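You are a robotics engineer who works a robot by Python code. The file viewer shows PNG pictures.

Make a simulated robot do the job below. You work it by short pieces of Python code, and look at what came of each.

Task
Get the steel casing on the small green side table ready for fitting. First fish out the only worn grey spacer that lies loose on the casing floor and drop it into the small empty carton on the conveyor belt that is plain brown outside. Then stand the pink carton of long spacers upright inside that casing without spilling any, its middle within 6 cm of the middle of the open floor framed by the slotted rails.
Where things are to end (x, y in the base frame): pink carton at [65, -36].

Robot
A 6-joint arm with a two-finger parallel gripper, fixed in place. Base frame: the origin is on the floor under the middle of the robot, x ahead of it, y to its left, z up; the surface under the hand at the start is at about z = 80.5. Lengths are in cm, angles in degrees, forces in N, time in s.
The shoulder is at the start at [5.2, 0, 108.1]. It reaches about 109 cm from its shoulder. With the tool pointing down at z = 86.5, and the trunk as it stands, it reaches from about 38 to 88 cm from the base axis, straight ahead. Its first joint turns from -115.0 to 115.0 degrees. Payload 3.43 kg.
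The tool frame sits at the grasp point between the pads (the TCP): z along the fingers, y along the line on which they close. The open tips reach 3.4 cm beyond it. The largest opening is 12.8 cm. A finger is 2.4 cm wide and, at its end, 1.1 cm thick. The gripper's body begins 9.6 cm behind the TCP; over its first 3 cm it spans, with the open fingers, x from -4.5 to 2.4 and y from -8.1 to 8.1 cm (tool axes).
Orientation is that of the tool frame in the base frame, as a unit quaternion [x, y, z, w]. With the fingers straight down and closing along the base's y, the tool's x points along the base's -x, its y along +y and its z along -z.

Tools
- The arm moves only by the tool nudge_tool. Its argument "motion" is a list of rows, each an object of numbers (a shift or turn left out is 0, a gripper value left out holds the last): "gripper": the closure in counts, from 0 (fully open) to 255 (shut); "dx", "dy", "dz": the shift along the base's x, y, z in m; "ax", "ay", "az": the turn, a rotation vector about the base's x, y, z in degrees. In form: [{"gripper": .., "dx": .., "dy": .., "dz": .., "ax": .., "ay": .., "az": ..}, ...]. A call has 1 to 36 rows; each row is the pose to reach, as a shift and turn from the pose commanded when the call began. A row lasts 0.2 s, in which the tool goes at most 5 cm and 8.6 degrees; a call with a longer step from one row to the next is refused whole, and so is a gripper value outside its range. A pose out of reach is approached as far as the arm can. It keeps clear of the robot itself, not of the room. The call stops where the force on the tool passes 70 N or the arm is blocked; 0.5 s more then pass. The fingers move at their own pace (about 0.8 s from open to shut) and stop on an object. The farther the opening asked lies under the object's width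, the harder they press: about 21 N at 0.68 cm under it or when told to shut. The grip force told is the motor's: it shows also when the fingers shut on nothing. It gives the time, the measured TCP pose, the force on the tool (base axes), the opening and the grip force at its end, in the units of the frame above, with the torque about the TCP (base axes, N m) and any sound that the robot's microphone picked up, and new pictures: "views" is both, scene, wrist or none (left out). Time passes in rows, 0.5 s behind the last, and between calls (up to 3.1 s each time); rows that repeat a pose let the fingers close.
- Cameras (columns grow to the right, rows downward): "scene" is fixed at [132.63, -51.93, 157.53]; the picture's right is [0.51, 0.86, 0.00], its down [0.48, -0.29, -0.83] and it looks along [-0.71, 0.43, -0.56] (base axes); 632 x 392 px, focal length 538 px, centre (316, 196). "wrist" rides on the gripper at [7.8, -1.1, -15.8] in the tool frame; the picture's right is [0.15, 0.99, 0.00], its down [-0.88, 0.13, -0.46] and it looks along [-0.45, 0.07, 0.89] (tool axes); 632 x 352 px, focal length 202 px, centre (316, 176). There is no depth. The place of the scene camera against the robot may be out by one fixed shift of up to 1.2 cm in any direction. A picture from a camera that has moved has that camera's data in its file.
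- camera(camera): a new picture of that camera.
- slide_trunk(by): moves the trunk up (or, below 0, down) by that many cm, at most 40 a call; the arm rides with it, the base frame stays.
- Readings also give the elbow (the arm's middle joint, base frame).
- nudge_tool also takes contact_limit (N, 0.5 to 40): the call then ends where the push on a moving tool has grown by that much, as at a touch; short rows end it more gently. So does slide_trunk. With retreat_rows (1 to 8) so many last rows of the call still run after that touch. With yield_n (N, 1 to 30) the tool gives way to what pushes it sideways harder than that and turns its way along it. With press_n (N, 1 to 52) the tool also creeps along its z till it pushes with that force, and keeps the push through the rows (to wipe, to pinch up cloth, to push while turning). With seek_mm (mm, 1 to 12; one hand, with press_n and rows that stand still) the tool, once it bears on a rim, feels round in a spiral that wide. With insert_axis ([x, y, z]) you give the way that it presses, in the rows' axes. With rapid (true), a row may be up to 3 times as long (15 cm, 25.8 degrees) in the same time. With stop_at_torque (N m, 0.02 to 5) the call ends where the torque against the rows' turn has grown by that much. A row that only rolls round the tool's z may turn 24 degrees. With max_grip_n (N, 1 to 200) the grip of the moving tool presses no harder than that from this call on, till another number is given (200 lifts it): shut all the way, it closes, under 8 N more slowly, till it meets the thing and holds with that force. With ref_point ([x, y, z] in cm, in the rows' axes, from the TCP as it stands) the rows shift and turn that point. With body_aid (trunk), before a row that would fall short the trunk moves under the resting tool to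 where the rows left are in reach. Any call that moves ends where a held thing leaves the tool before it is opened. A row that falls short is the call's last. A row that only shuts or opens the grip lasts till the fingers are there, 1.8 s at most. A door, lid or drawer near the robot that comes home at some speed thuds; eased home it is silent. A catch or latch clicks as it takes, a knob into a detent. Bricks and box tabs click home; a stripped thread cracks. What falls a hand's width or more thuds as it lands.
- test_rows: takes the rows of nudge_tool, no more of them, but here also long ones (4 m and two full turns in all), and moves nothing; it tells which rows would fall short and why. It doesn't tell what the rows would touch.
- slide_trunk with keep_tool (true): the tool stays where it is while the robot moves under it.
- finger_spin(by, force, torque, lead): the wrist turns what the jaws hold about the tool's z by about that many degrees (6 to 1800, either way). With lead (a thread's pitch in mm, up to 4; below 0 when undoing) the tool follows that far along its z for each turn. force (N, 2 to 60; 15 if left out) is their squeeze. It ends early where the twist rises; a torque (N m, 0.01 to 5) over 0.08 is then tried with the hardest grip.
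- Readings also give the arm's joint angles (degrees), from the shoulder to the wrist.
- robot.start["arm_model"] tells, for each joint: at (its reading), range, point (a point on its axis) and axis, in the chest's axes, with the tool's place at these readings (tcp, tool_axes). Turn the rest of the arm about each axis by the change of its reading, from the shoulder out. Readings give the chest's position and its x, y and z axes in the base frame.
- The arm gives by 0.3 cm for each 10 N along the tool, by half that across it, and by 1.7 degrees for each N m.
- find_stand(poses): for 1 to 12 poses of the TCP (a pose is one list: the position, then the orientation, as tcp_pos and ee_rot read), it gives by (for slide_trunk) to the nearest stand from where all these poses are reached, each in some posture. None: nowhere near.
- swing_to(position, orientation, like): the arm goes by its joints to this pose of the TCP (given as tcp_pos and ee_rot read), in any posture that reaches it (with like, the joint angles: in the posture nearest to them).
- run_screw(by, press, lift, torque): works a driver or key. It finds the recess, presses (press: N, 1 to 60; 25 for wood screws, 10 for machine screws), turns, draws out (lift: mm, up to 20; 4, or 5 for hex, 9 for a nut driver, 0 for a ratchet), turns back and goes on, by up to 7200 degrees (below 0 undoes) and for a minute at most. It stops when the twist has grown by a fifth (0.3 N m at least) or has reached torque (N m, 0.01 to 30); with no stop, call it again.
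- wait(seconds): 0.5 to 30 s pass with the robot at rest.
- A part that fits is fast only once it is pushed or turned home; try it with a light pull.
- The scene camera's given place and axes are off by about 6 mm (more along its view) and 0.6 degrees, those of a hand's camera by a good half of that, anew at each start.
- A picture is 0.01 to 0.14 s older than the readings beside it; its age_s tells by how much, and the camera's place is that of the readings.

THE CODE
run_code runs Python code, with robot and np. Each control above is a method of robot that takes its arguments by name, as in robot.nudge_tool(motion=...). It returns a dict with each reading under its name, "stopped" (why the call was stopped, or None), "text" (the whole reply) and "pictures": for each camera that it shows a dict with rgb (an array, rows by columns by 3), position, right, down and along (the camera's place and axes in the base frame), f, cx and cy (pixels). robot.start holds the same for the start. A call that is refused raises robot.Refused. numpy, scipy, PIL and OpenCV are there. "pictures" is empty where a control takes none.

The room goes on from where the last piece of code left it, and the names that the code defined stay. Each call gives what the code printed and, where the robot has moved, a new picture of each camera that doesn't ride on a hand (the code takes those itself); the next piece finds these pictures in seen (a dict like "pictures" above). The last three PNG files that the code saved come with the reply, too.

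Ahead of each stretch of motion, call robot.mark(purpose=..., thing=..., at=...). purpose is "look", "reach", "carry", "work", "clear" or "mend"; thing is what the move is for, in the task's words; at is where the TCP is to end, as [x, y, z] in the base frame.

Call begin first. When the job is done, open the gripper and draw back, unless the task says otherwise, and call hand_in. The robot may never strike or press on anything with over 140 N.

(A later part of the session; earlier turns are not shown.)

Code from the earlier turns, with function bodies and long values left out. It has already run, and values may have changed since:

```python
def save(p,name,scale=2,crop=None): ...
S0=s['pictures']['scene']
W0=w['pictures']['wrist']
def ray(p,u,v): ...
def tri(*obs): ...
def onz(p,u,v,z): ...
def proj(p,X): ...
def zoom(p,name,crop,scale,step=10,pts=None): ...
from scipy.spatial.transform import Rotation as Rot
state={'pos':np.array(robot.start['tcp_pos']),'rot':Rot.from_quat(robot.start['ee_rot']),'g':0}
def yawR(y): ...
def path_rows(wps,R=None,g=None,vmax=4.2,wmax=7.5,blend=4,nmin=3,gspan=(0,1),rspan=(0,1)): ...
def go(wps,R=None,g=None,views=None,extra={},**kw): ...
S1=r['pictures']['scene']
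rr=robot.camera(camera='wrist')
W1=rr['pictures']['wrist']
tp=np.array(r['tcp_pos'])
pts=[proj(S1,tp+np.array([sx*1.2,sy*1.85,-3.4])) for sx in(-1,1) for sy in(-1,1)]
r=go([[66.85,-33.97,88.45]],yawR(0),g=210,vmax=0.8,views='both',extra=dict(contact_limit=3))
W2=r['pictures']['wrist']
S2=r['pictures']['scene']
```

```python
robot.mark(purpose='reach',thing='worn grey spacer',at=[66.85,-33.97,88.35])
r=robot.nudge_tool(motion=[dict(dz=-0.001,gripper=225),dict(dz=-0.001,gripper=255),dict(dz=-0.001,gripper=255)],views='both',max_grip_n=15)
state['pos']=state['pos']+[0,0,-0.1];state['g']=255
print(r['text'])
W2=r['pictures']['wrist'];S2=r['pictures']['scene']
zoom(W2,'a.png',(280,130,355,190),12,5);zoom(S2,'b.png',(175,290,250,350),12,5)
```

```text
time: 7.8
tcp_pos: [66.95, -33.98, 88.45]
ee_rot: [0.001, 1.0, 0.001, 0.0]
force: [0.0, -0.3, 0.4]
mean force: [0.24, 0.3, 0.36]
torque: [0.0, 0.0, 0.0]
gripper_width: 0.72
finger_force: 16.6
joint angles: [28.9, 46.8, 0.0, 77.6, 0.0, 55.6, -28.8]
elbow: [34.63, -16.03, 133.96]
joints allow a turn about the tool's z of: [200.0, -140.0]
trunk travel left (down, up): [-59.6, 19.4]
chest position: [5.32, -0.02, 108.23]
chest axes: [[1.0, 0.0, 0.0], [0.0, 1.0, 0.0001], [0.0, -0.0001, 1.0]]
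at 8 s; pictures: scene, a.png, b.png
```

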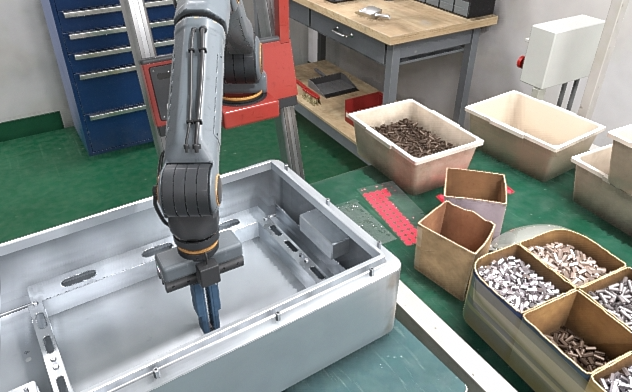

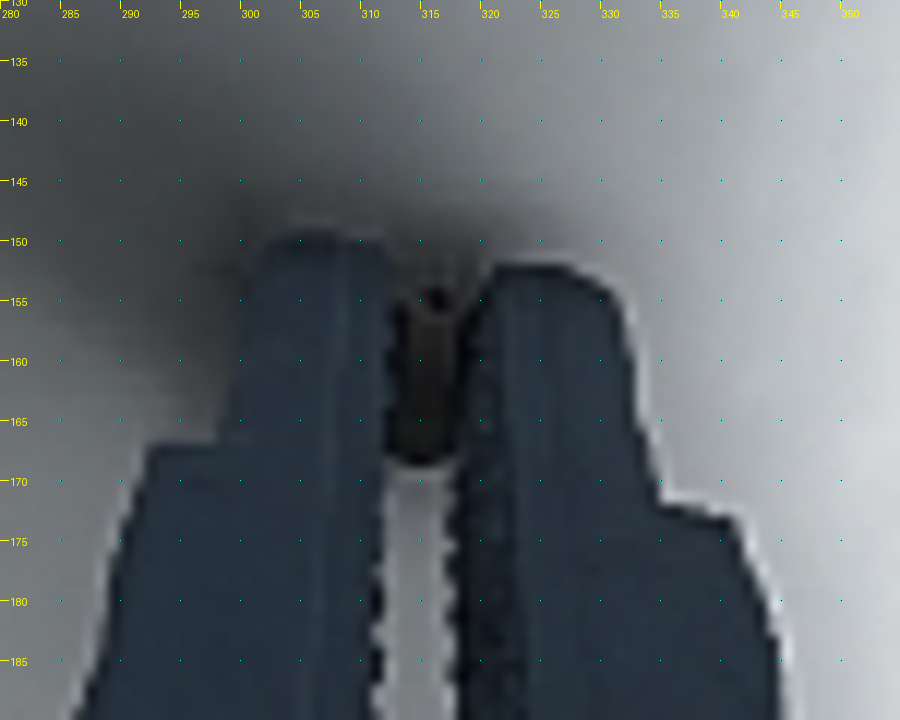

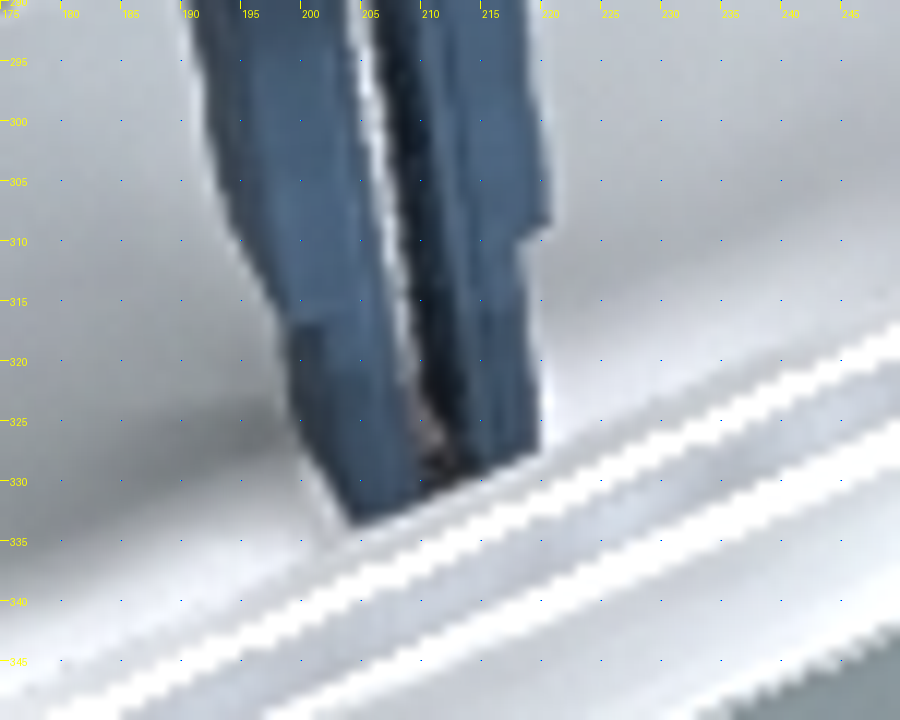

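```python
robot.mark(purpose='carry',thing='worn grey spacer',at=[73.9,16.2,90.5])
r=go([[66.85,-33.97,109.5],[73.9,16.2,109.5],[73.9,16.2,90.5]],yawR(40),blend=[13,11],views='both')
W3=r['pictures']['wrist'];S3=r['pictures']['scene']
save(W3,'w.png',2.5)
```

```text
24 rows
time: 13.1
tcp_pos: [74.15, 16.29, 90.49]
ee_rot: [-0.342, 0.94, -0.001, -0.002]
force: [0.5, -0.4, -0.8]
torque: [-0.02, -0.03, -0.02]
gripper_width: 0.65
finger_force: 14.8
joint angles: [-13.3, 46.0, 0.0, 75.9, -0.1, 58.4, -26.6]
elbow: [37.44, 7.65, 134.36]
joints allow a turn about the tool's z of: [200.0, -140.0]
trunk travel left (down, up): [-59.6, 19.4]
chest position: [5.32, 0.0, 108.23]
chest axes: [[1.0, 0.0, 0.0], [0.0, 1.0, -0.0001], [0.0, 0.0001, 1.0]]
at 13 s; pictures: scene, w.png
```

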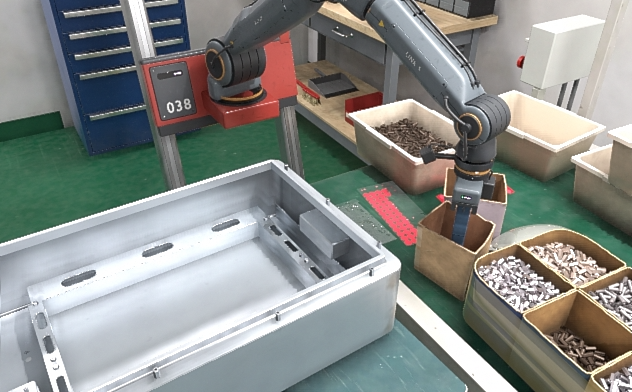

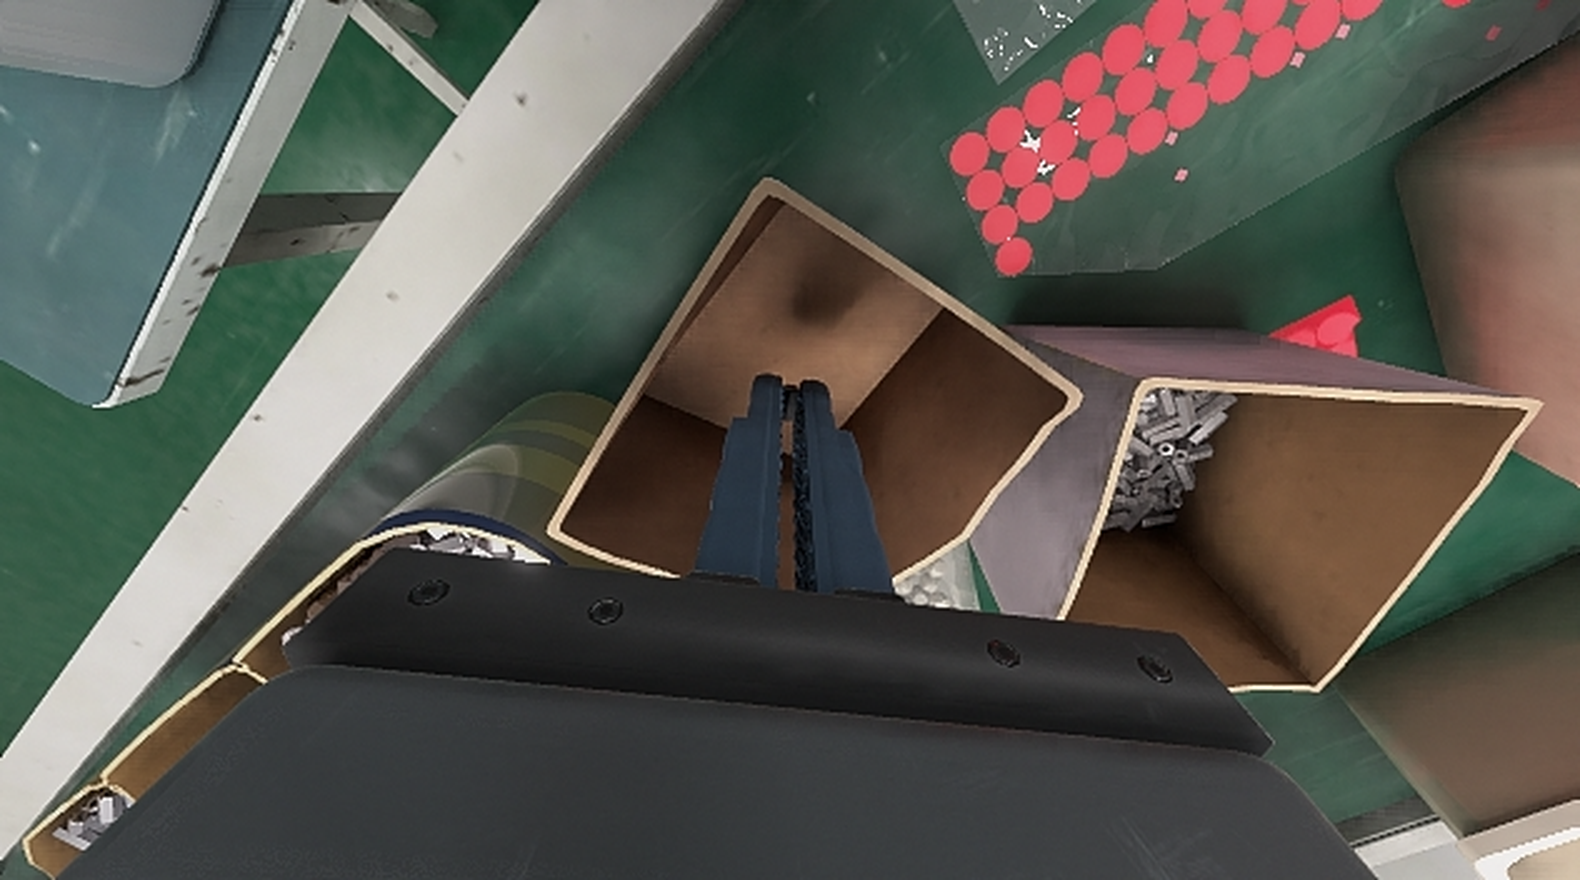

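```python
robot.mark(purpose='clear',thing='worn grey spacer',at=[73.9,16.2,90.5])
r=robot.nudge_tool(motion=[dict(gripper=190)],views='both');state['g']=190
print(r['text'])
W4=robot.camera(camera='wrist')['pictures']['wrist']
zoom(W4,'a.png',(250,70,400,210),7,10)
zoom(W4,'b.png',(380,115,632,290),6,10)
```

```text
time: 13.8
tcp_pos: [74.16, 16.29, 90.48]
ee_rot: [-0.342, 0.94, -0.001, -0.002]
force: [-0.9, 0.5, -1.0]
mean force: [-0.06, -0.13, 0.05]
torque: [-0.02, -0.03, -0.04]
gripper_width: 3.24
finger_force: 0.0
joint angles: [-13.3, 46.0, 0.0, 75.9, -0.2, 58.4, -26.6]
elbow: [37.44, 7.65, 134.36]
joints allow a turn about the tool's z of: [200.0, -140.0]
trunk travel left (down, up): [-59.6, 19.4]
chest position: [5.33, 0.0, 108.23]
chest axes: [[1.0, 0.0, -0.0001], [0.0, 1.0, -0.0001], [0.0001, 0.0001, 1.0]]
at 14 s; pictures: scene, a.png, b.png
```

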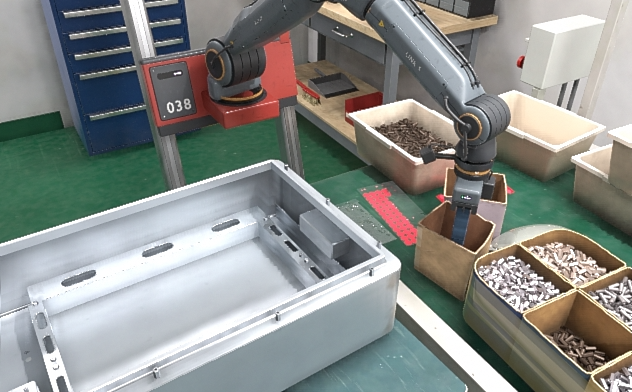

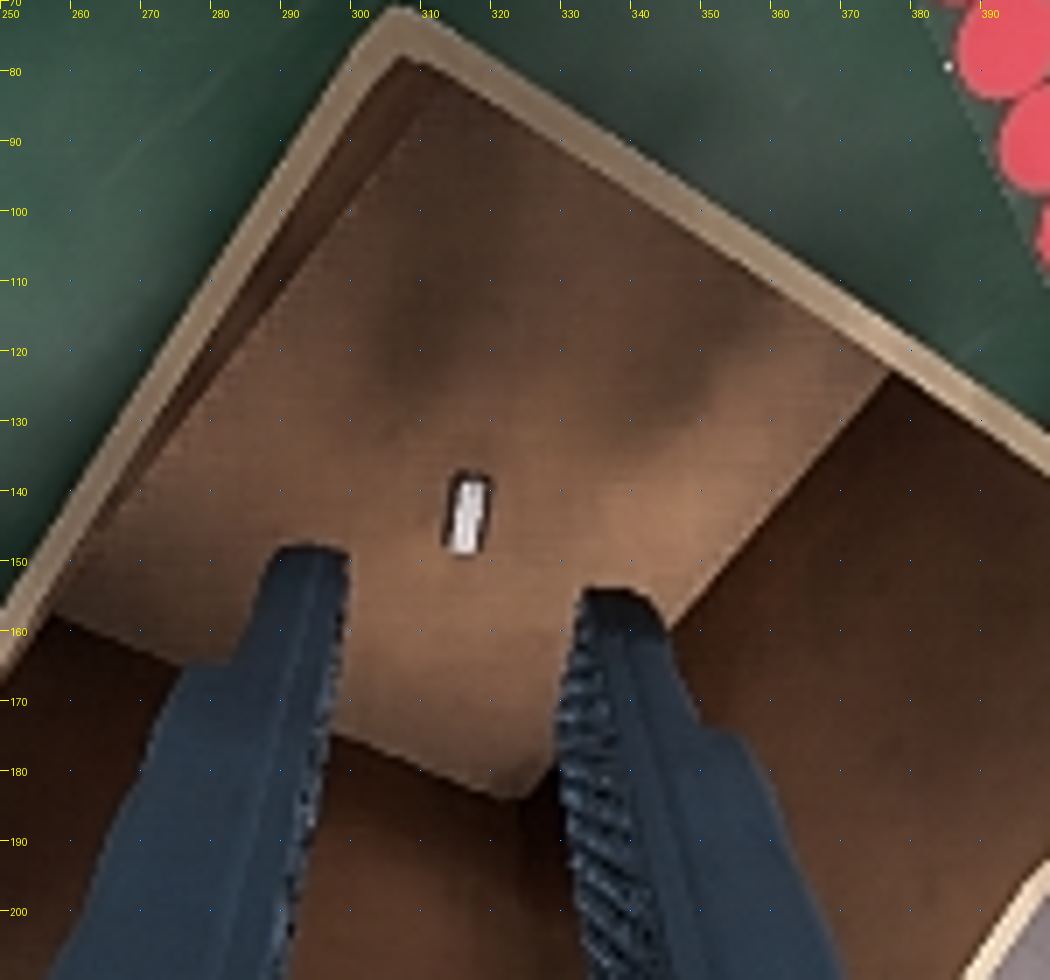

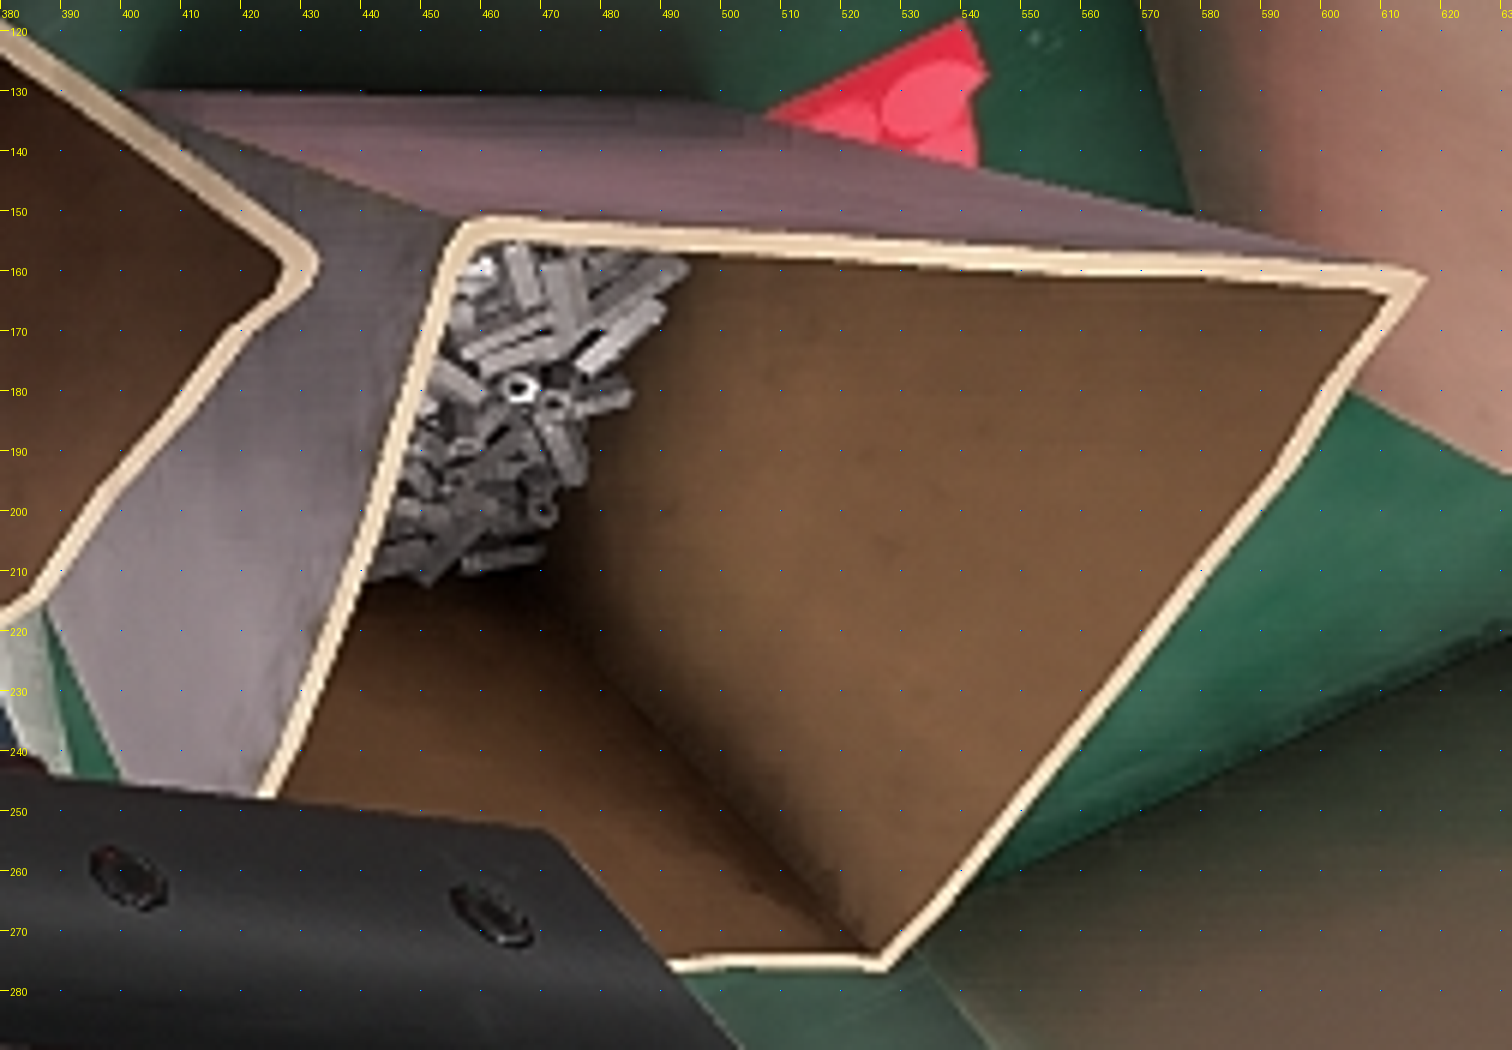

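```python
print('P1',tri((S0,447,168.3),(W0,437.7,134.3),(W4,613.5,162.5)))
print('P2',tri((S0,504,174.7),(W0,459.3,178.3),(W4,527,275.3)))
print('P4',tri((S0,444.7,196),(W4,458,153.7)))
print('B',tri((S0,446.8,201),(W4,430,158.7)))
c=np.array([64.9,29.9]);a=np.radians(45.7);e1=np.array([np.cos(a),np.sin(a)]);e2=np.array([-np.sin(a),np.cos(a)])
def loc(X): return np.round([(X[:2]-c)@e1,(X[:2]-c)@e2],2)
print('far outer',[loc(onz(W4,*q,92.4)) for q in [(617.5,161),(604.5,180),(595,195),(581,211.5),(560,238.5),(541,262),(528,276.5)]])
print('near outer',[loc(onz(W4,*q,92.4)) for q in [(454,156),(450,170),(445,187),(439,205),(431.5,225),(422.7,247)]])
print('front outer',[loc(onz(W4,*q,92.4)) for q in [(460,151),(500,153),(540,155.5),(580,158),(613,160)]])
print('brown wall',[loc(onz(W4,*q,92.6)) for q in [(433,159),(421,171),(400,197),(387,216)]])
print('bottom',[loc(onz(W4,*q,80.5)) for q in [(402,130),(498,131)]])
for z in (82,83,84,85):print(z,loc(onz(W4,470,209,z)),loc(onz(W4,494,160,z)))
```

```text
P1 (array([56.28, 29.5 , 92.39]), [0.0, 0.04, 0.04])
P2 (array([65.1 , 38.57, 92.39]), [0.12, 0.1, 0.08])
P4 (array([64.64, 21.22, 92.36]), [0.01, 0.01])
B (array([66.38, 20.19, 92.43]), [0.03, 0.03])
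far outer [array([-6.4 ,  6.12]), array([-4.8 ,  6.27]), array([-3.44,  6.44]), array([-1.79,  6.36]), array([1.25, 6.38]), array([4.32, 6.33]), array([6.47, 6.16])]
near outer [array([-6.23, -6.15]), array([-5.09, -6.05]), array([-3.62, -5.93]), array([-1.89, -5.85]), array([ 0.23, -5.83]), array([ 2.86, -5.85])]
front outer [array([-6.63, -5.85]), array([-6.61, -2.88]), array([-6.56,  0.14]), array([-6.5 ,  3.19]), array([-6.46,  5.73])]
brown wall [array([-6.  , -7.74]), array([-5.01, -8.34]), array([-2.65, -9.37]), array([ -0.72, -10.03])]
bottom [array([-5.2 , -5.19]), array([-5.63,  7.16])]
82 [5.54 6.9 ] [-2.23  6.98]
83 [4.85 5.93] [-2.6   6.01]
84 [4.16 4.97] [-2.97  5.04]
85 [3.47 4.  ] [-3.34  4.08]
at 14 s; pictures: none, as the robot has not moved
```

```python
G=c+0.5*e1+6.25*e2;print(G)
robot.mark(purpose='reach',thing='pink carton of long spacers',at=[float(G[0]),float(G[1]),88.8])
r=go([[73.9,16.2,100.5],[G[0],G[1],100.5],[G[0],G[1],97.5]],yawR(45.7),g=170,blend=[5,3],vmax=3.6,gspan=(0.25,1),views='both')
W5=r['pictures']['wrist'];S5=r['pictures']['scene']
save(W5,'w.png',2.5);zoom(S5,'a.png',(410,100,550,250),6)
```

```text
[60.77612806 34.6229419 ]
12 rows
time: 16.9
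tcp_pos: [60.75, 34.57, 97.65]
ee_rot: [-0.386, 0.923, -0.003, 0.0]
force: [0.2, -0.1, -1.3]
torque: [0.0, -0.03, -0.01]
gripper_width: 4.32
finger_force: 0.0
joint angles: [-32.0, 34.4, 0.0, 86.0, -0.4, 59.6, -13.2]
elbow: [28.36, 14.02, 140.2]
joints allow a turn about the tool's z of: [180.0, -150.0]
trunk travel left (down, up): [-59.6, 19.4]
chest position: [5.32, 0.0, 108.23]
chest axes: [[1.0, 0.0, 0.0], [0.0, 1.0, -0.0001], [0.0, 0.0001, 1.0]]
at 17 s; pictures: scene, w.png, a.png
```

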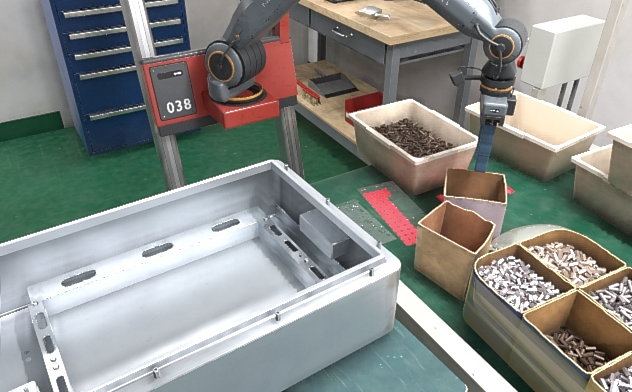

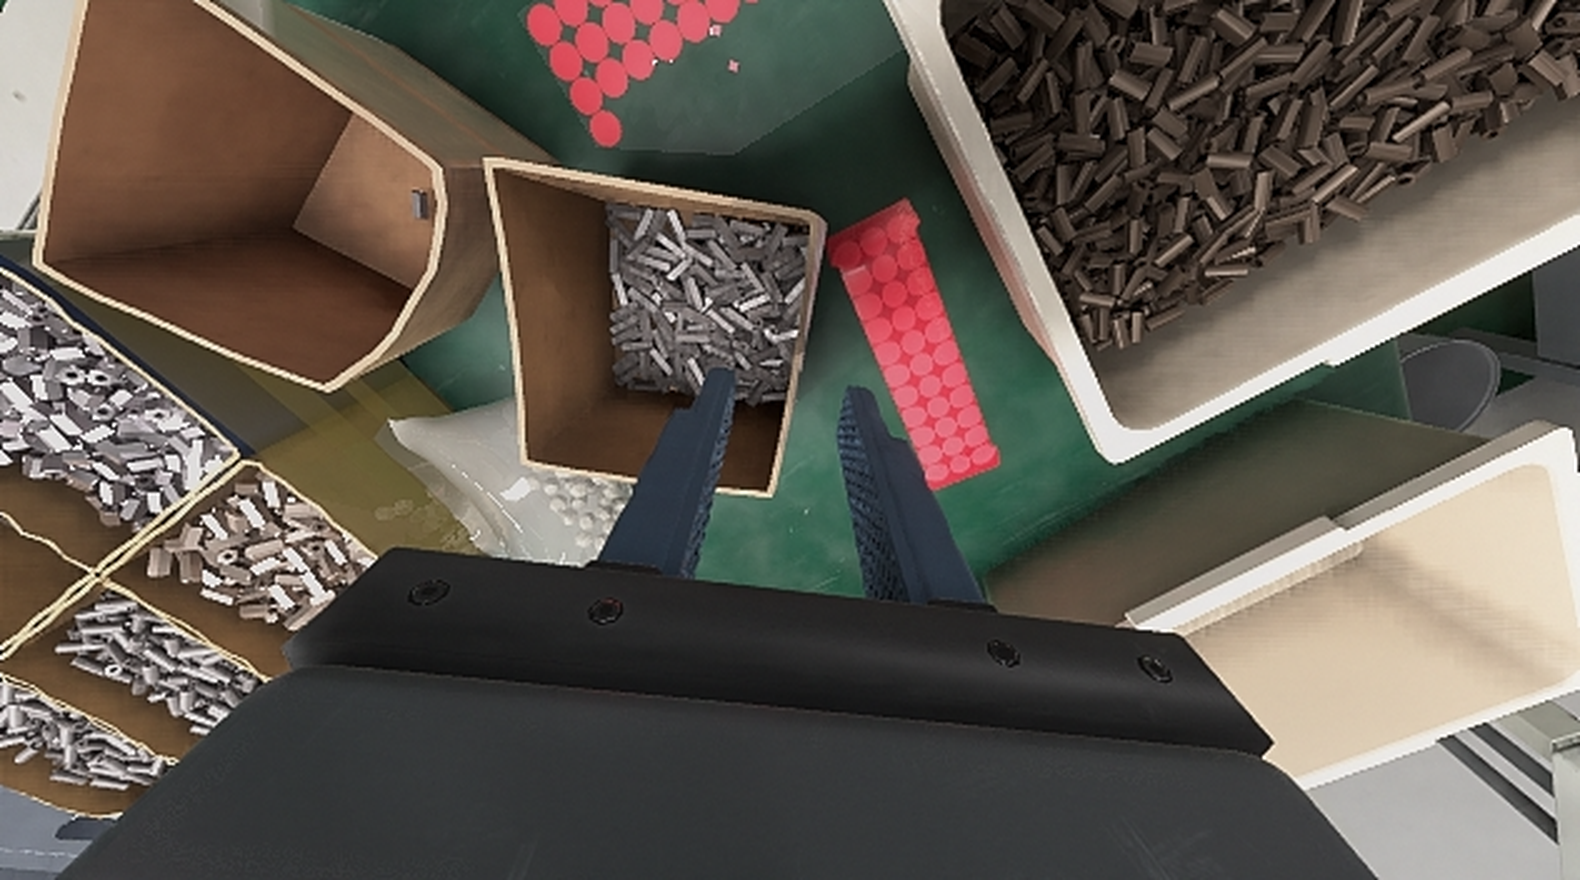

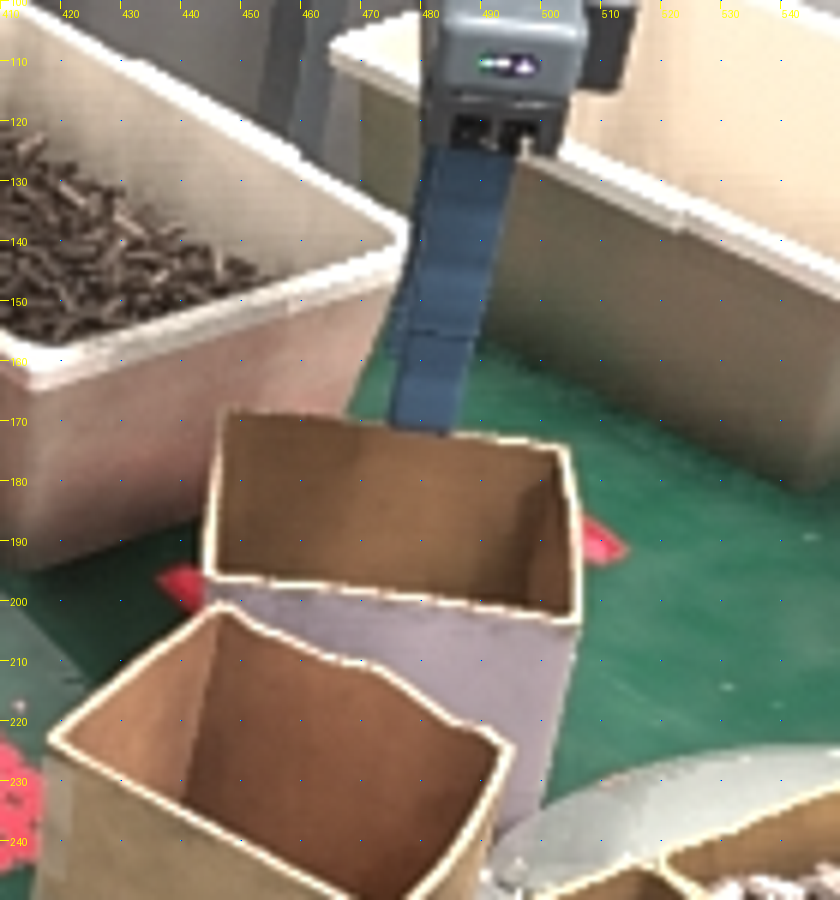

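```python
W5=robot.camera(camera='wrist')['pictures']['wrist']
zoom(W5,'a.png',(185,55,355,210),8,10)
print(loc(W5['position']),W5['position'])
print('pile corner',tri((W4,470,209),(W5,313,161.5)))
for z in (82,83,84,85): print(z,[loc(onz(W5,*q,z)) for q in [(246,154),(243.5,82),(313,161.5)]])
```

```text
[-7.43  5.09] [ 56.07  28.14 113.41]
pile corner (array([64.1 , 38.08, 82.65]), [0.18, 0.18])
82 [array([ 6.02, -4.87]), array([-4.86, -5.06]), array([5.76, 6.27])]
83 [array([ 5.6 , -4.55]), array([-4.94, -4.73]), array([5.34, 6.24])]
84 [array([ 5.17, -4.24]), array([-5.02, -4.42]), array([4.93, 6.19])]
85 [array([ 4.74, -3.91]), array([-5.1, -4.1]), array([4.5 , 6.15])]
at 17 s; pictures: a.png
```

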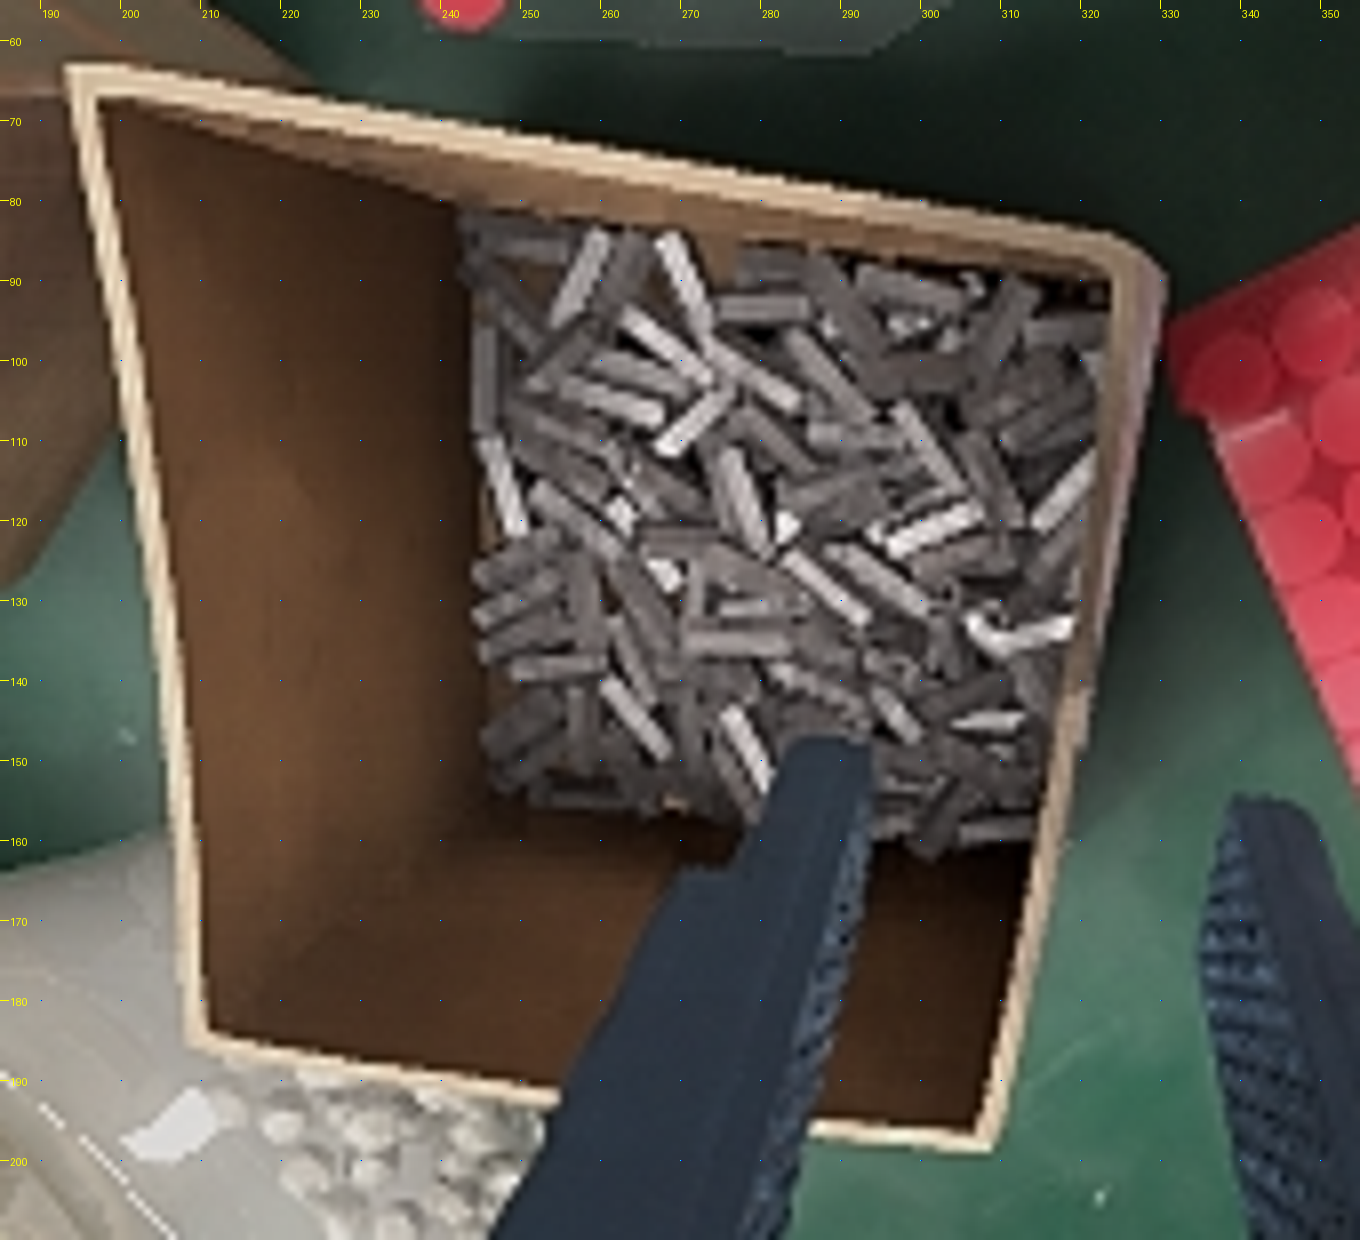

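```python
G=c+0.5*e1+6.45*e2
Rg=Rot.from_rotvec(np.radians(2.5)*np.r_[e1,0])*yawR(45.7)
robot.mark(purpose='reach',thing='pink carton of long spacers',at=[float(G[0]),float(G[1]),88.9])
r=go([[G[0],G[1],88.9]],Rg,g=190,vmax=2.2)
if not r['stopped'] and np.linalg.norm(r['force'])<3:
    r=robot.nudge_tool(motion=[dict(gripper=225),dict(gripper=255),dict(gripper=255)],max_grip_n=200,views='both');state['g']=255
    print(r['text'])
    W6=r['pictures']['wrist'];S6=r['pictures']['scene']
    save(W6,'w.png',2.5);zoom(S6,'a.png',(410,100,550,250),6)
```

```text
5 rows
time: 18.3
tcp_pos: [60.67, 34.65, 89.0]
ee_rot: [-0.389, 0.921, 0.017, -0.008]
force: [-0.2, -0.2, 0.0]
torque: [0.03, 0.0, 0.01]
gripper_width: 3.43
finger_force: 0.1
joint angles: [-31.3, 40.6, 0.0, 88.4, 2.7, 51.5, -16.2]
elbow: [31.32, 15.75, 137.33]
joints allow a turn about the tool's z of: [180.0, -150.0]
trunk travel left (down, up): [-59.6, 19.4]
chest position: [5.32, 0.0, 108.23]
chest axes: [[1.0, 0.0, 0.0], [0.0, 1.0, -0.0001], [0.0, 0.0001, 1.0]]
time: 19.7
tcp_pos: [60.6, 34.87, 88.91]
ee_rot: [-0.389, 0.921, 0.026, -0.01]
force: [-1.4, 2.6, 0.8]
mean force: [-1.23, 1.06, 0.5]
torque: [0.4, 0.44, 0.06]
gripper_width: 0.33
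finger_force: 21.3
joint angles: [-31.0, 40.8, 0.0, 88.2, 4.0, 51.9, -17.3]
elbow: [31.67, 15.57, 137.36]
joints allow a turn about the tool's z of: [180.0, -150.0]
trunk travel left (down, up): [-59.6, 19.4]
chest position: [5.32, 0.01, 108.23]
chest axes: [[1.0, 0.0002, 0.0], [-0.0002, 1.0, -0.0001], [0.0, 0.0001, 1.0]]
at 20 s; pictures: scene, w.png, a.png
```

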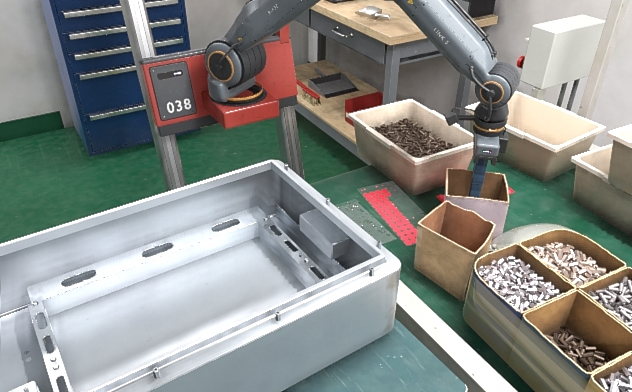

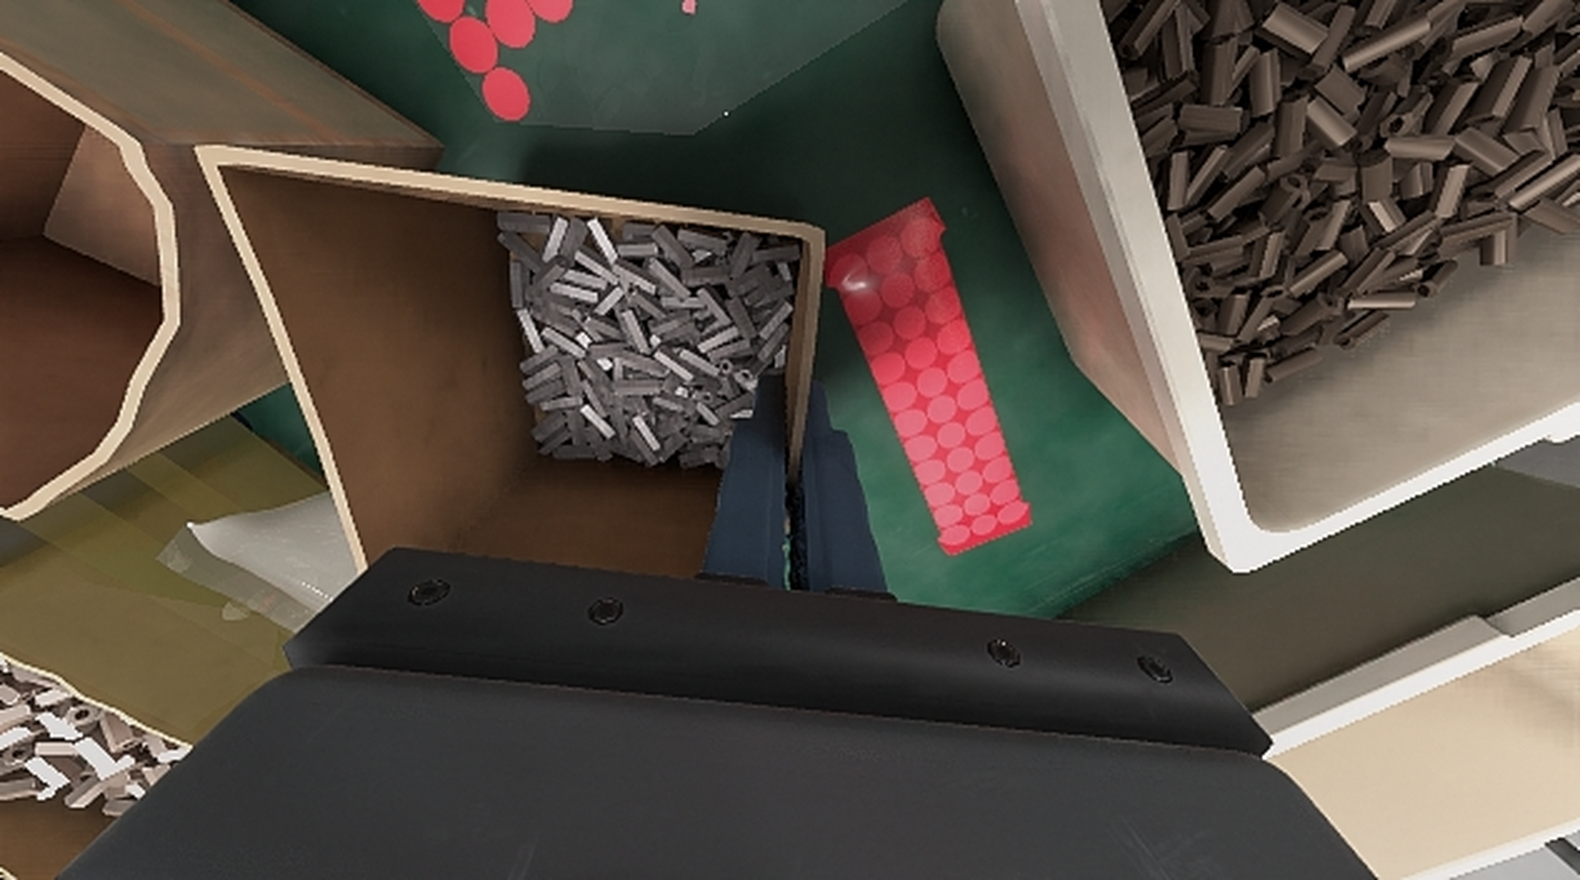

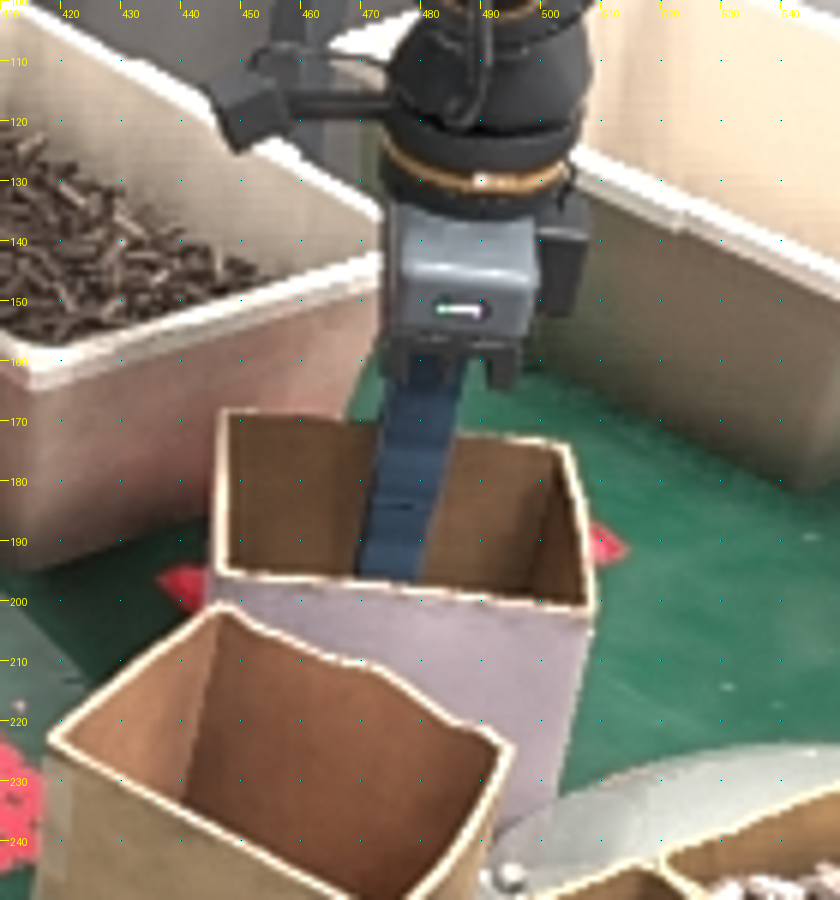

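```python
robot.mark(purpose='carry',thing='pink carton of long spacers',at=[65,-30,93.5])
r=go([[G[0]-0.2,G[1]+0.2,93.5]],vmax=1.5,views='both')
W7=r['pictures']['wrist'];S7=r['pictures']['scene']
save(W7,'w.png',2.5);zoom(S7,'a.png',(410,100,550,250),6)
```

```text
4 rows
time: 21.9
tcp_pos: [60.48, 34.93, 93.51]
ee_rot: [-0.389, 0.921, 0.022, -0.009]
force: [0.4, -0.4, -7.2]
torque: [0.26, 0.26, -0.01]
gripper_width: 0.33
finger_force: 21.2
joint angles: [-31.3, 37.2, 0.0, 87.3, 3.2, 56.2, -16.3]
elbow: [29.82, 14.91, 139.35]
joints allow a turn about the tool's z of: [180.0, -150.0]
trunk travel left (down, up): [-59.6, 19.4]
chest position: [5.34, 0.01, 108.23]
chest axes: [[1.0, 0.0, -0.0002], [0.0, 1.0, -0.0002], [0.0002, 0.0002, 1.0]]
at 22 s; pictures: scene, w.png, a.png
```

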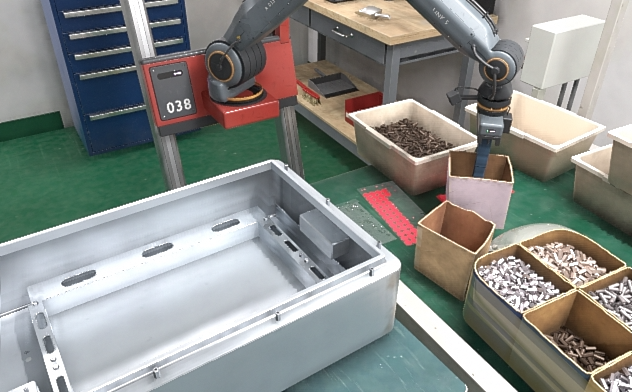

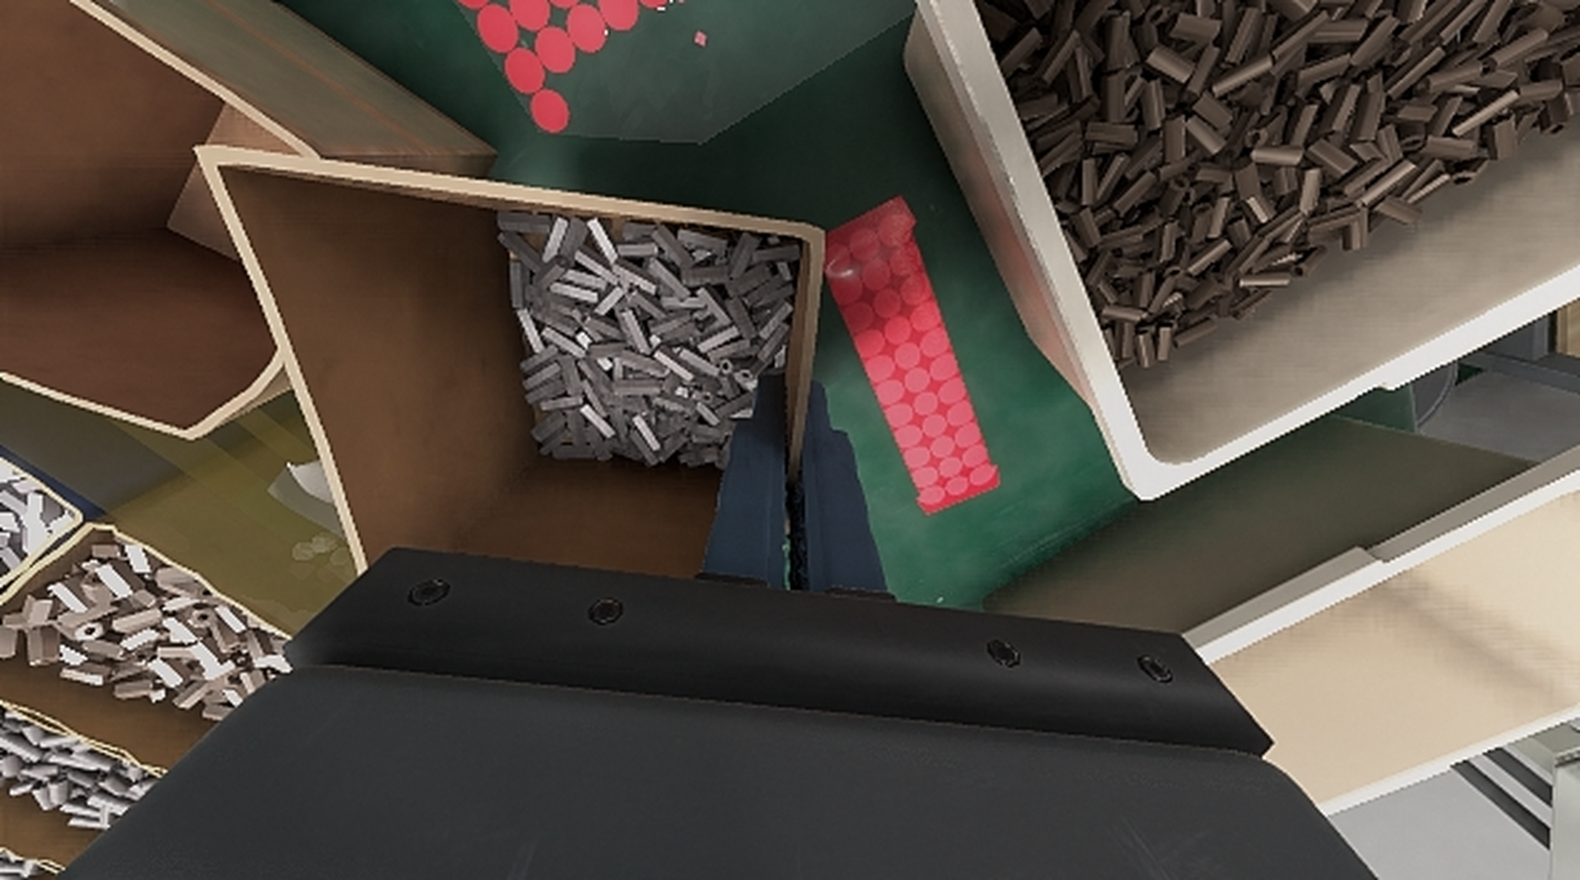

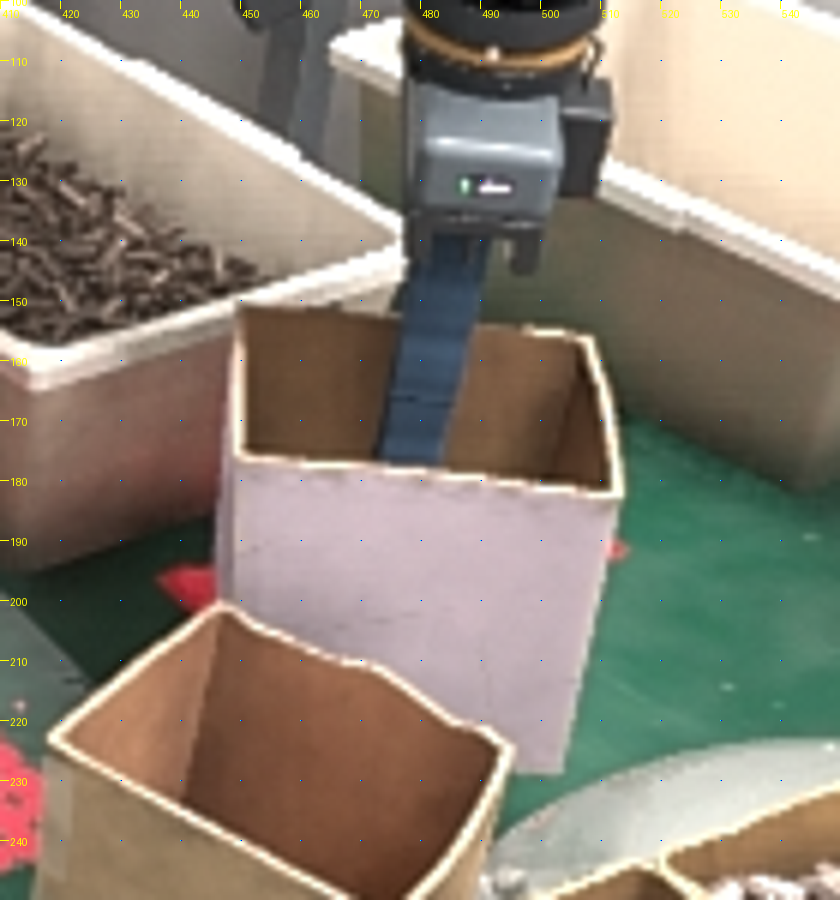

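```python
Rp=Rot.from_euler('x',4.6,degrees=True)*yawR(0)
robot.mark(purpose='carry',thing='pink carton of long spacers',at=[65,-30,93.4])
r=go([[G[0]-0.4,G[1]+0.4,115],[65,-30,115],[65,-30,95.5]],Rp,blend=[12,11],vmax=4.0,rspan=(0.13,0.85),views='both')
W8=r['pictures']['wrist'];S8=r['pictures']['scene']
save(W8,'w.png',2.5);zoom(S8,'a.png',(120,200,300,370),6)
```

```text
30 rows
time: 28.4
tcp_pos: [65.08, -29.99, 95.65]
ee_rot: [0.0, 0.999, 0.042, 0.004]
force: [0.1, 0.0, -6.6]
torque: [0.34, 0.03, 0.01]
gripper_width: 0.33
finger_force: 20.9
joint angles: [28.3, 38.7, 0.0, 81.8, 5.1, 61.5, -30.8]
elbow: [31.2, -13.94, 138.53]
joints allow a turn about the tool's z of: [200.0, -140.0]
trunk travel left (down, up): [-59.6, 19.4]
chest position: [5.34, -0.03, 108.23]
chest axes: [[1.0, 0.0, -0.0002], [0.0, 1.0, 0.0002], [0.0002, -0.0002, 1.0]]
at 28 s; pictures: scene, w.png, a.png
```

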